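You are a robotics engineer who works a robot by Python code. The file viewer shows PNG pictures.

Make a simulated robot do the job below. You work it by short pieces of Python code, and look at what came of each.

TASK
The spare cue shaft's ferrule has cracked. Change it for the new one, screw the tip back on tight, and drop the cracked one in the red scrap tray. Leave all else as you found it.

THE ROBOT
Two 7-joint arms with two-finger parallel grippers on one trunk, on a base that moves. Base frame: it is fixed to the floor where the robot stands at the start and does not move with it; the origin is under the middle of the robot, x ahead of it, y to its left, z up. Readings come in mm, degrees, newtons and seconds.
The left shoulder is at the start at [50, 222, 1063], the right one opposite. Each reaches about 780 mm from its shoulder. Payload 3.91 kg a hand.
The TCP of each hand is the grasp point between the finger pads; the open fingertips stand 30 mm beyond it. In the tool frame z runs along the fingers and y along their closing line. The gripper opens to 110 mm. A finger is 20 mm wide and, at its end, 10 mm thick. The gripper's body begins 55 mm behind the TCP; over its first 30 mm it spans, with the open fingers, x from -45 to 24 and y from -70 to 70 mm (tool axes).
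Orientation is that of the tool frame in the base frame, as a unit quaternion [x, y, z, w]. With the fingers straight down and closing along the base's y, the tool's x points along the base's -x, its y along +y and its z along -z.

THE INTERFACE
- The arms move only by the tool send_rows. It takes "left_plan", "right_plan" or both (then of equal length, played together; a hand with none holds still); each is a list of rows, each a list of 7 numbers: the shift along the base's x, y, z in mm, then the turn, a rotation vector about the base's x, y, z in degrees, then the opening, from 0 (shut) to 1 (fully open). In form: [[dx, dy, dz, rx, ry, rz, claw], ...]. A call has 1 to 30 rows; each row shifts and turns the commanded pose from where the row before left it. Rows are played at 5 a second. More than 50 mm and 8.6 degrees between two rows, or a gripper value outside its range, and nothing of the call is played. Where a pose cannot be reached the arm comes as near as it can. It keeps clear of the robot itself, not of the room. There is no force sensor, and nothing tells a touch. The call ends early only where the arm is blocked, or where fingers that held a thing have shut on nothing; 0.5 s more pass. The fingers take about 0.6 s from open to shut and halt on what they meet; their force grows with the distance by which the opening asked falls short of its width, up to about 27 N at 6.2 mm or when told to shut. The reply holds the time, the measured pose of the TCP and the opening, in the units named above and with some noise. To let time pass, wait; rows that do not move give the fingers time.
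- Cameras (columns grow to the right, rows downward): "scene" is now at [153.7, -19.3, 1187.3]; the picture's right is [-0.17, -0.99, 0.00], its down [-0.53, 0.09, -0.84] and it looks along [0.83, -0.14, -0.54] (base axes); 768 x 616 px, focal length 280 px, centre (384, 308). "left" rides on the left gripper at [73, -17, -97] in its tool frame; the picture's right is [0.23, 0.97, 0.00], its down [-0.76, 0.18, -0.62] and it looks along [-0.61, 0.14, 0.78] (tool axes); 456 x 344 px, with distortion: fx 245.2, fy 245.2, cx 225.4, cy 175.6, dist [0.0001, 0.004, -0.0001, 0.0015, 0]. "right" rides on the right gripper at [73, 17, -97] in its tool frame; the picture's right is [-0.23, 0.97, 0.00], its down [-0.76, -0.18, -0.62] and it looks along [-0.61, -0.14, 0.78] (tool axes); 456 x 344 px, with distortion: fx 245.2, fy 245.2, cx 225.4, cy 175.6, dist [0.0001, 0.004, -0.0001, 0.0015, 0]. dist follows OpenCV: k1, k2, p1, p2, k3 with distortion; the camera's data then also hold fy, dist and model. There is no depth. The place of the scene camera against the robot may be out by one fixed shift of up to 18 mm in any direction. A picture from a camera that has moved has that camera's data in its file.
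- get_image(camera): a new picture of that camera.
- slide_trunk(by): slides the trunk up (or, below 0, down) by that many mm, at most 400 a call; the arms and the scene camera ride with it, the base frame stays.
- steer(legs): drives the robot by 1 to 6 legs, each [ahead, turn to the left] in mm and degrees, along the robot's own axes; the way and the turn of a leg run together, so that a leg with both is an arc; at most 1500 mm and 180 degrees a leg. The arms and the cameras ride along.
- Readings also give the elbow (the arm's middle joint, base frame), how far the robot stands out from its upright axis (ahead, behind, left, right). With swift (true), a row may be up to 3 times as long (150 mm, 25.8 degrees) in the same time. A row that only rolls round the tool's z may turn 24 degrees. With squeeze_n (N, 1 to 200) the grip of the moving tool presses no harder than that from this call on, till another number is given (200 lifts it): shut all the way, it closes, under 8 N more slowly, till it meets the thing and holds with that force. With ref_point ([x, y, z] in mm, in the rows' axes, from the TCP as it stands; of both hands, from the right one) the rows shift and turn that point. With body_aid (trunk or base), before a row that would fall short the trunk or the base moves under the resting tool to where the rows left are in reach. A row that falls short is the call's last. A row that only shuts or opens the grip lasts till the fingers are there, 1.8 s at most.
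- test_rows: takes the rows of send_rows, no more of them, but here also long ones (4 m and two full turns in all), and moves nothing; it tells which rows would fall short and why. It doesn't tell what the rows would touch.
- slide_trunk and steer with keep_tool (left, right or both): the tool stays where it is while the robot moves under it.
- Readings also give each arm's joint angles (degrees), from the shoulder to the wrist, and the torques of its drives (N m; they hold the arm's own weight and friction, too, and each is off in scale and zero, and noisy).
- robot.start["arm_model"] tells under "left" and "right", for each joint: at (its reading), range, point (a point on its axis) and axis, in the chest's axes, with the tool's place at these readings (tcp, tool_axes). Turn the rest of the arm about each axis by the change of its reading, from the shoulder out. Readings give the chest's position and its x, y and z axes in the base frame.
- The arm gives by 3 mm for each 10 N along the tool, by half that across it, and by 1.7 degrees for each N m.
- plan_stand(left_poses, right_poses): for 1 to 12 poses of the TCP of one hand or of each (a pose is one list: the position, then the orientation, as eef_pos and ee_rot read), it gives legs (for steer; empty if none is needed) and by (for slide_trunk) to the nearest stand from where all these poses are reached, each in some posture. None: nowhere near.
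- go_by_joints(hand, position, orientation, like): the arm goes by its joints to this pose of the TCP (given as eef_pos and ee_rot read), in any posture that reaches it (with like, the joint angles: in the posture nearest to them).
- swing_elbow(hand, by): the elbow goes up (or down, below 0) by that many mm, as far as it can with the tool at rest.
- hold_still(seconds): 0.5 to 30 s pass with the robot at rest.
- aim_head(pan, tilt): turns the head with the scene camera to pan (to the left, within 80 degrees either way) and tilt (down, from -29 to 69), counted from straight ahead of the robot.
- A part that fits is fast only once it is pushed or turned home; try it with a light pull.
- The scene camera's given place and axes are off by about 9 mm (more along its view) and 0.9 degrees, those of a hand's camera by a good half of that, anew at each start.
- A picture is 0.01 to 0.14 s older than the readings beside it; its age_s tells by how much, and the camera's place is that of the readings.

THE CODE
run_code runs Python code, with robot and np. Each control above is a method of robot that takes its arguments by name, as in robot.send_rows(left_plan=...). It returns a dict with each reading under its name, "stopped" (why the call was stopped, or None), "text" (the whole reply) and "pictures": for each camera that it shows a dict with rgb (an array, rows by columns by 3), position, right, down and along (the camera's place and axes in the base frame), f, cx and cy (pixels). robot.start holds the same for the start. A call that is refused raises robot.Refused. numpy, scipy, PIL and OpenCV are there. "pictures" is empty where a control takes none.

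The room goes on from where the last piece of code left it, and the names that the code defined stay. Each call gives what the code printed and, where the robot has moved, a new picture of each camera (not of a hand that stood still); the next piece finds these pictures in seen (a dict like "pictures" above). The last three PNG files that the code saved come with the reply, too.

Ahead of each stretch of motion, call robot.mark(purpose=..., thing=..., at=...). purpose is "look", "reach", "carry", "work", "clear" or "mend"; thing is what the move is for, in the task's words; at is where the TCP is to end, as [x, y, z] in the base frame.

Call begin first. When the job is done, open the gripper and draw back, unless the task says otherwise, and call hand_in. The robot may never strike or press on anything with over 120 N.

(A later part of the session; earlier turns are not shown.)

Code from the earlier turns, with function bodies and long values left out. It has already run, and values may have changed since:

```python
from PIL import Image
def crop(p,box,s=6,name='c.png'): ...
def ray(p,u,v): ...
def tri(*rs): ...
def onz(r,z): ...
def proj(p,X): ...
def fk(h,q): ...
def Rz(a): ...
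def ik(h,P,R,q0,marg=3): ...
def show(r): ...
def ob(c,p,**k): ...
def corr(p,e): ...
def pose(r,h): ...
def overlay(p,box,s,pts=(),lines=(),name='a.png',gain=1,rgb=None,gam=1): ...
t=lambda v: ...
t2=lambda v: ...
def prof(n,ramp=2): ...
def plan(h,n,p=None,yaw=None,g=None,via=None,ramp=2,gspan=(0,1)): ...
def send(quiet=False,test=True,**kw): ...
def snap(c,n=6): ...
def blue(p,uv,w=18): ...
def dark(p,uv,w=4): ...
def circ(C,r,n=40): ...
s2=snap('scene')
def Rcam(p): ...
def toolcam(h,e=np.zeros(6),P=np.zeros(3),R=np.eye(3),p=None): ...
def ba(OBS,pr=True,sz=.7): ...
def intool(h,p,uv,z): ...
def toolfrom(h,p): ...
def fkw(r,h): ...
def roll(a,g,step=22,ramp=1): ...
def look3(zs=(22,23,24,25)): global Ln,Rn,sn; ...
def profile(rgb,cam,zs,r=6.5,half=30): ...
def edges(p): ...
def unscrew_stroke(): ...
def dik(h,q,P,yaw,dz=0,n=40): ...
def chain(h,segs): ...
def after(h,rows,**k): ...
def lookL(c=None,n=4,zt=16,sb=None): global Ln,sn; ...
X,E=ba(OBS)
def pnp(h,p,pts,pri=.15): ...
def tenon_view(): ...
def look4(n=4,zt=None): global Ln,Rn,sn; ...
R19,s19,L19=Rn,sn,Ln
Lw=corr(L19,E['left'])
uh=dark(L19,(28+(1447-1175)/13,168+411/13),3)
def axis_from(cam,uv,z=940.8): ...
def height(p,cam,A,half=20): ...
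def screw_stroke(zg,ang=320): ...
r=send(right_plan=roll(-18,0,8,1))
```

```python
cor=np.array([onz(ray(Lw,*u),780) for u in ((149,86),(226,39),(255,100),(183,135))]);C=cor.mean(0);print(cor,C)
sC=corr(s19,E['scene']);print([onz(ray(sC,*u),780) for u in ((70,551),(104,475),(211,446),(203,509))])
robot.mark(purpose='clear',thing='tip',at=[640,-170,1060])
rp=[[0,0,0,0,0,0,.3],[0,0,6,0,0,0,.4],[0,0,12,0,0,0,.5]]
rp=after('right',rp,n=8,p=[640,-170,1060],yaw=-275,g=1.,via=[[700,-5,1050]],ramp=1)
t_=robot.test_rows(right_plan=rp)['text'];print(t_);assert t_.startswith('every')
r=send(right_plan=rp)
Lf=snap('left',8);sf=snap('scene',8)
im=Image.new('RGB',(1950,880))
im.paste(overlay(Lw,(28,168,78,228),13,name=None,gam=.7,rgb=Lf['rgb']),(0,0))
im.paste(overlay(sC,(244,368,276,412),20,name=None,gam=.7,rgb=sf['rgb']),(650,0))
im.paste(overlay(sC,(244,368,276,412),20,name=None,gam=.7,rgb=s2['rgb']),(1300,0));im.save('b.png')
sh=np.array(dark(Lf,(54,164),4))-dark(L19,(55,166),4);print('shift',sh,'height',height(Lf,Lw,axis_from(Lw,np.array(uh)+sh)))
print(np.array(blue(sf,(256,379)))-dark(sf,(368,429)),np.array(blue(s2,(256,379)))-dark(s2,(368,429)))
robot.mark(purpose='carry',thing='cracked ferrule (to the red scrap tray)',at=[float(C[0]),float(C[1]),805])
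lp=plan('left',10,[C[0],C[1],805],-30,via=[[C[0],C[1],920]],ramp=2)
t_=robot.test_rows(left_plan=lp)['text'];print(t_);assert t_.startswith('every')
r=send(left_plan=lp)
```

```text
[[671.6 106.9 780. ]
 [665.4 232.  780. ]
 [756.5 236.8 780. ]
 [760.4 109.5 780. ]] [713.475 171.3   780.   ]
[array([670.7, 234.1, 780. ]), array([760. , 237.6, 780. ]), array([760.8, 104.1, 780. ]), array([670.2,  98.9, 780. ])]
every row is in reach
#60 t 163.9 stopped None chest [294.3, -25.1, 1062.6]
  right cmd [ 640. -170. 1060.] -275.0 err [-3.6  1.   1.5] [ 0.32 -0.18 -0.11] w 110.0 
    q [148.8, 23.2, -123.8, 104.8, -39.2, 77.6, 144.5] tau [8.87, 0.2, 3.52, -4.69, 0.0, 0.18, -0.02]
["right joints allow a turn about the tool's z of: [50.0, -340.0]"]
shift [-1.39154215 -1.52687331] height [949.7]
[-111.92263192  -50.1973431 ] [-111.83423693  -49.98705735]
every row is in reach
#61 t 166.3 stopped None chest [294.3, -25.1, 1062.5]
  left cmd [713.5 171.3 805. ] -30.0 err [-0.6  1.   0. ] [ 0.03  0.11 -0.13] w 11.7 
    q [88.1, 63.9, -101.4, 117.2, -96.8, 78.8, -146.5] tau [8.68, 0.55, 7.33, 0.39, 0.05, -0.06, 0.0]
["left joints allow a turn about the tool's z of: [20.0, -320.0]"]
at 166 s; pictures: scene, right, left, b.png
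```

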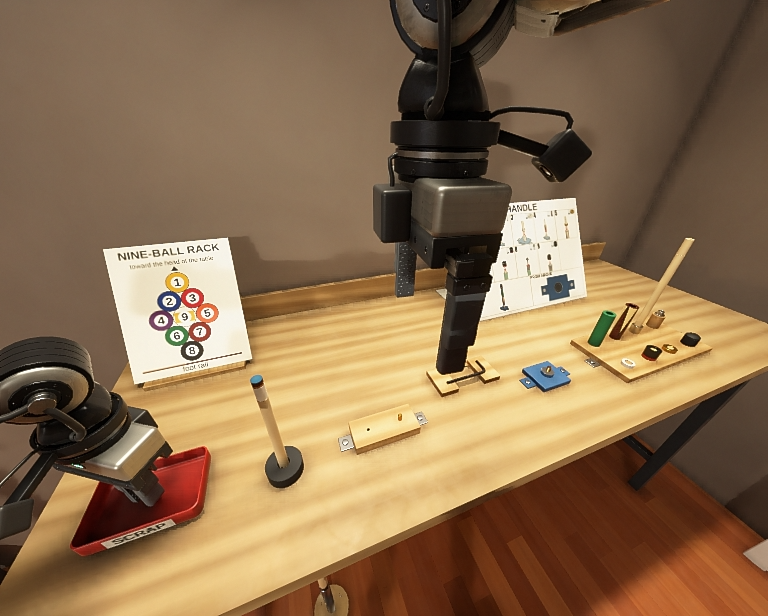

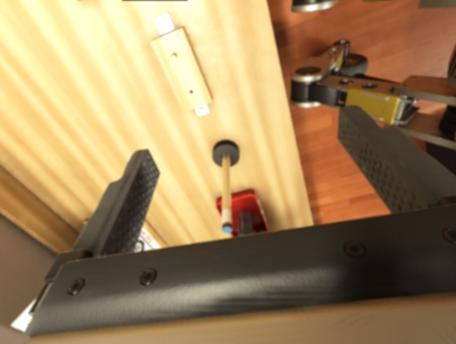

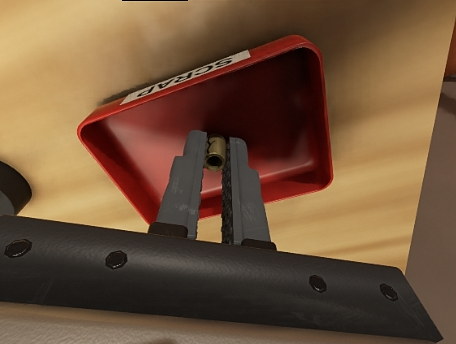

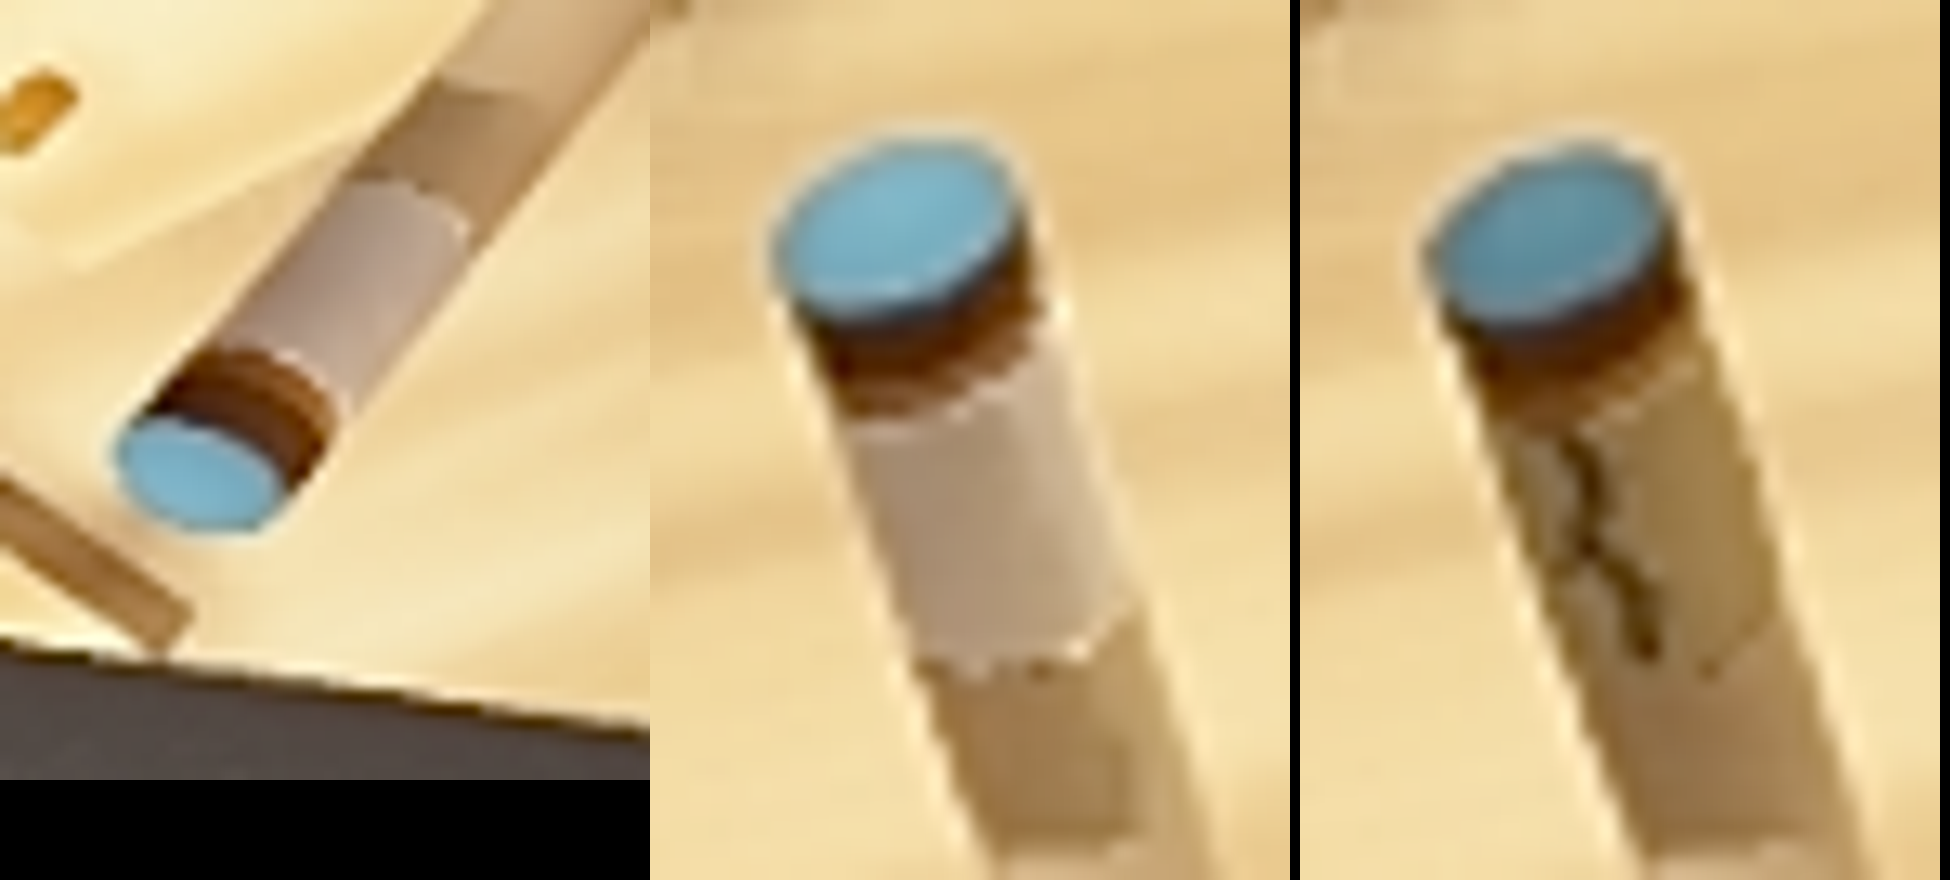

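```python
robot.mark(purpose='clear',thing='cracked ferrule (dropped in the red scrap tray)',at=[690,205,980])
lp=[[0,0,0,0,0,0,.3],[0,0,6,0,0,0,.3],[0,0,14,0,0,0,.35]]
lp=after('left',lp,n=7,p=[690,205,980],g=1.,via=[[713,172,900]],ramp=1)
r=send(left_plan=lp)
Lz=snap('left',4);sz=snap('scene',4)
crop(Lz,(120,20,320,170),5,'a.png');crop(sz,(50,350,450,570),3,'b.png')
```

```text
#62 t 169.0 stopped None chest [293.3, -24.9, 1063.5]
  left cmd [690. 205. 980.] -30.0 err [0.2 1.  2.1] [-0.31 -0.27  0.23] w 109.7 
    q [108.3, 71.2, -88.2, 119.7, -75.1, 103.2, -149.7] tau [7.48, -3.08, 6.6, -1.98, 0.08, 0.14, 0.07]
["left joints allow a turn about the tool's z of: [20.0, -320.0]"]
at 169 s; pictures: scene, left, a.png, b.png
```

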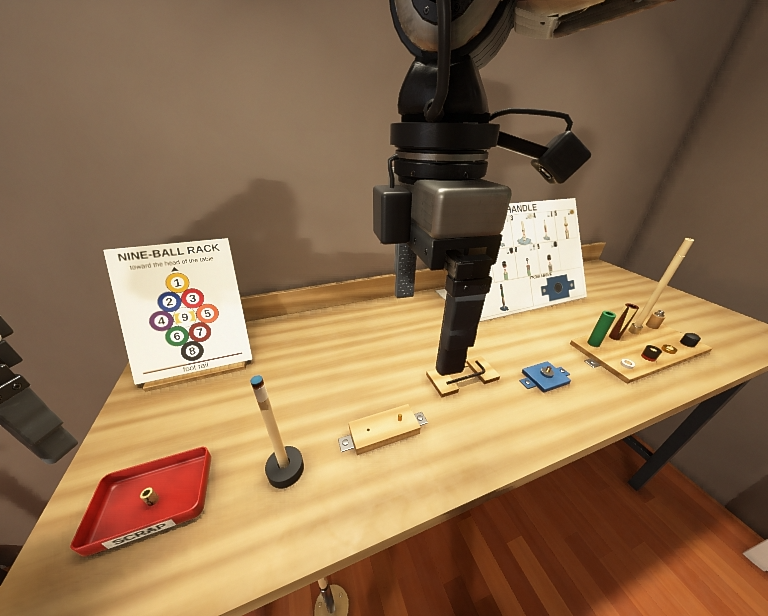

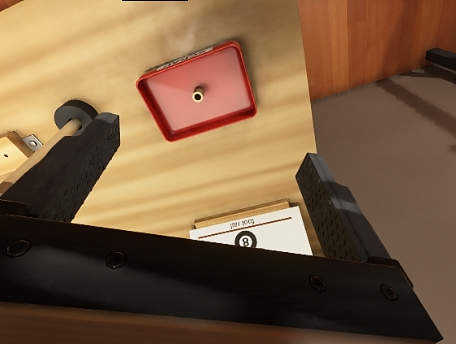

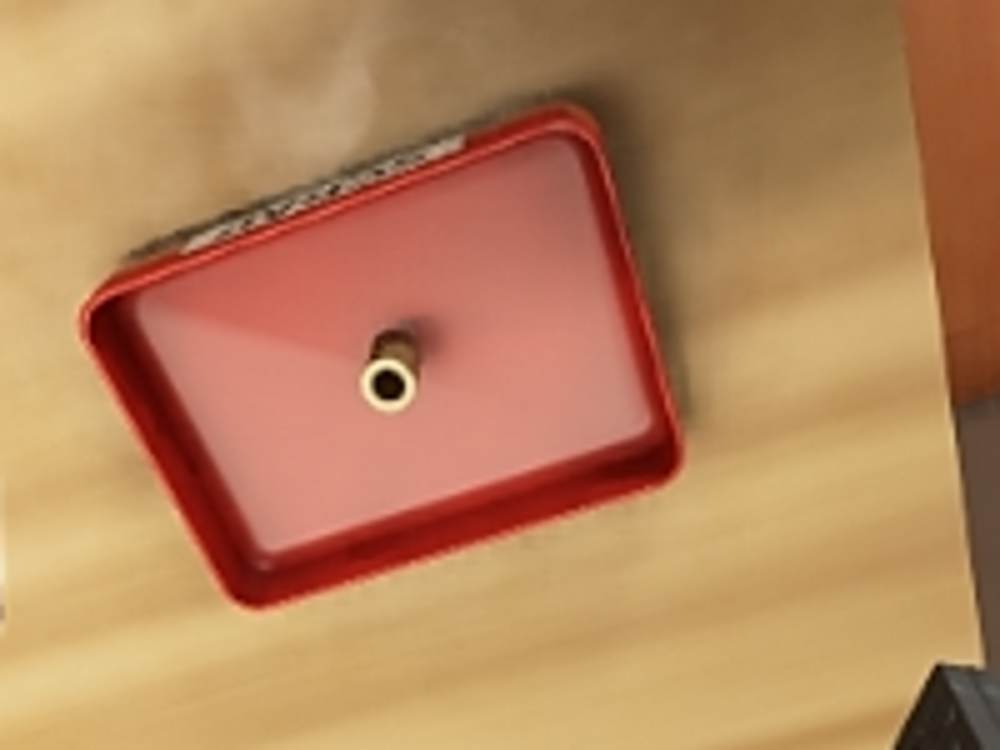

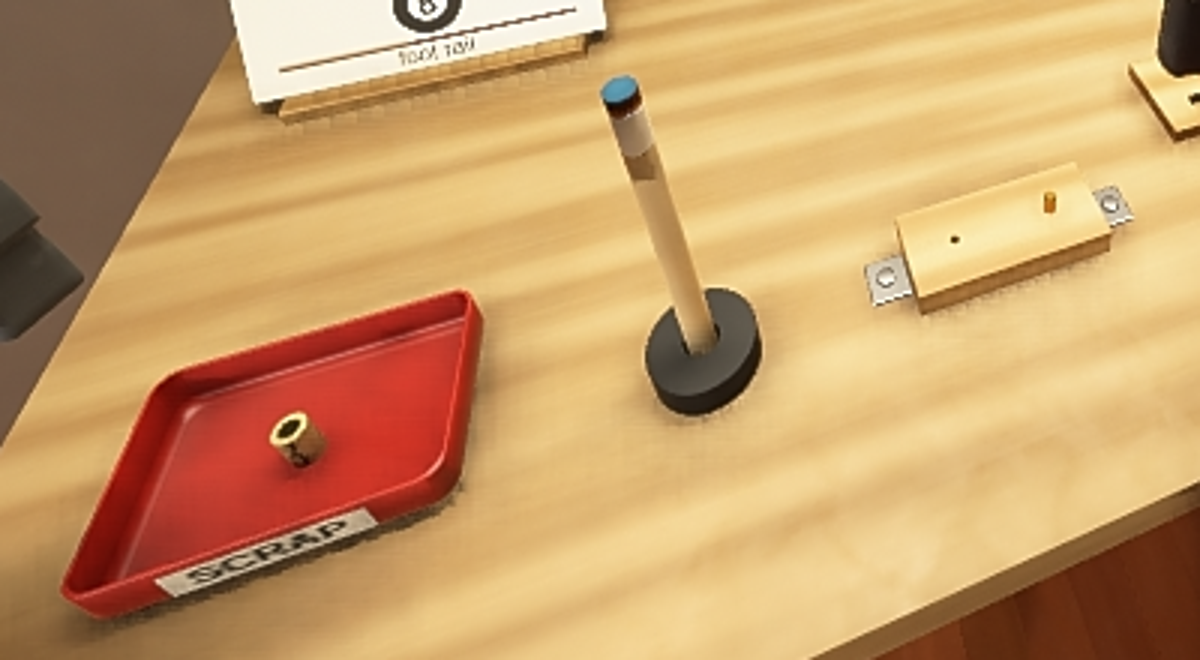

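Request:
hand_in()

```text
Handed in.
```

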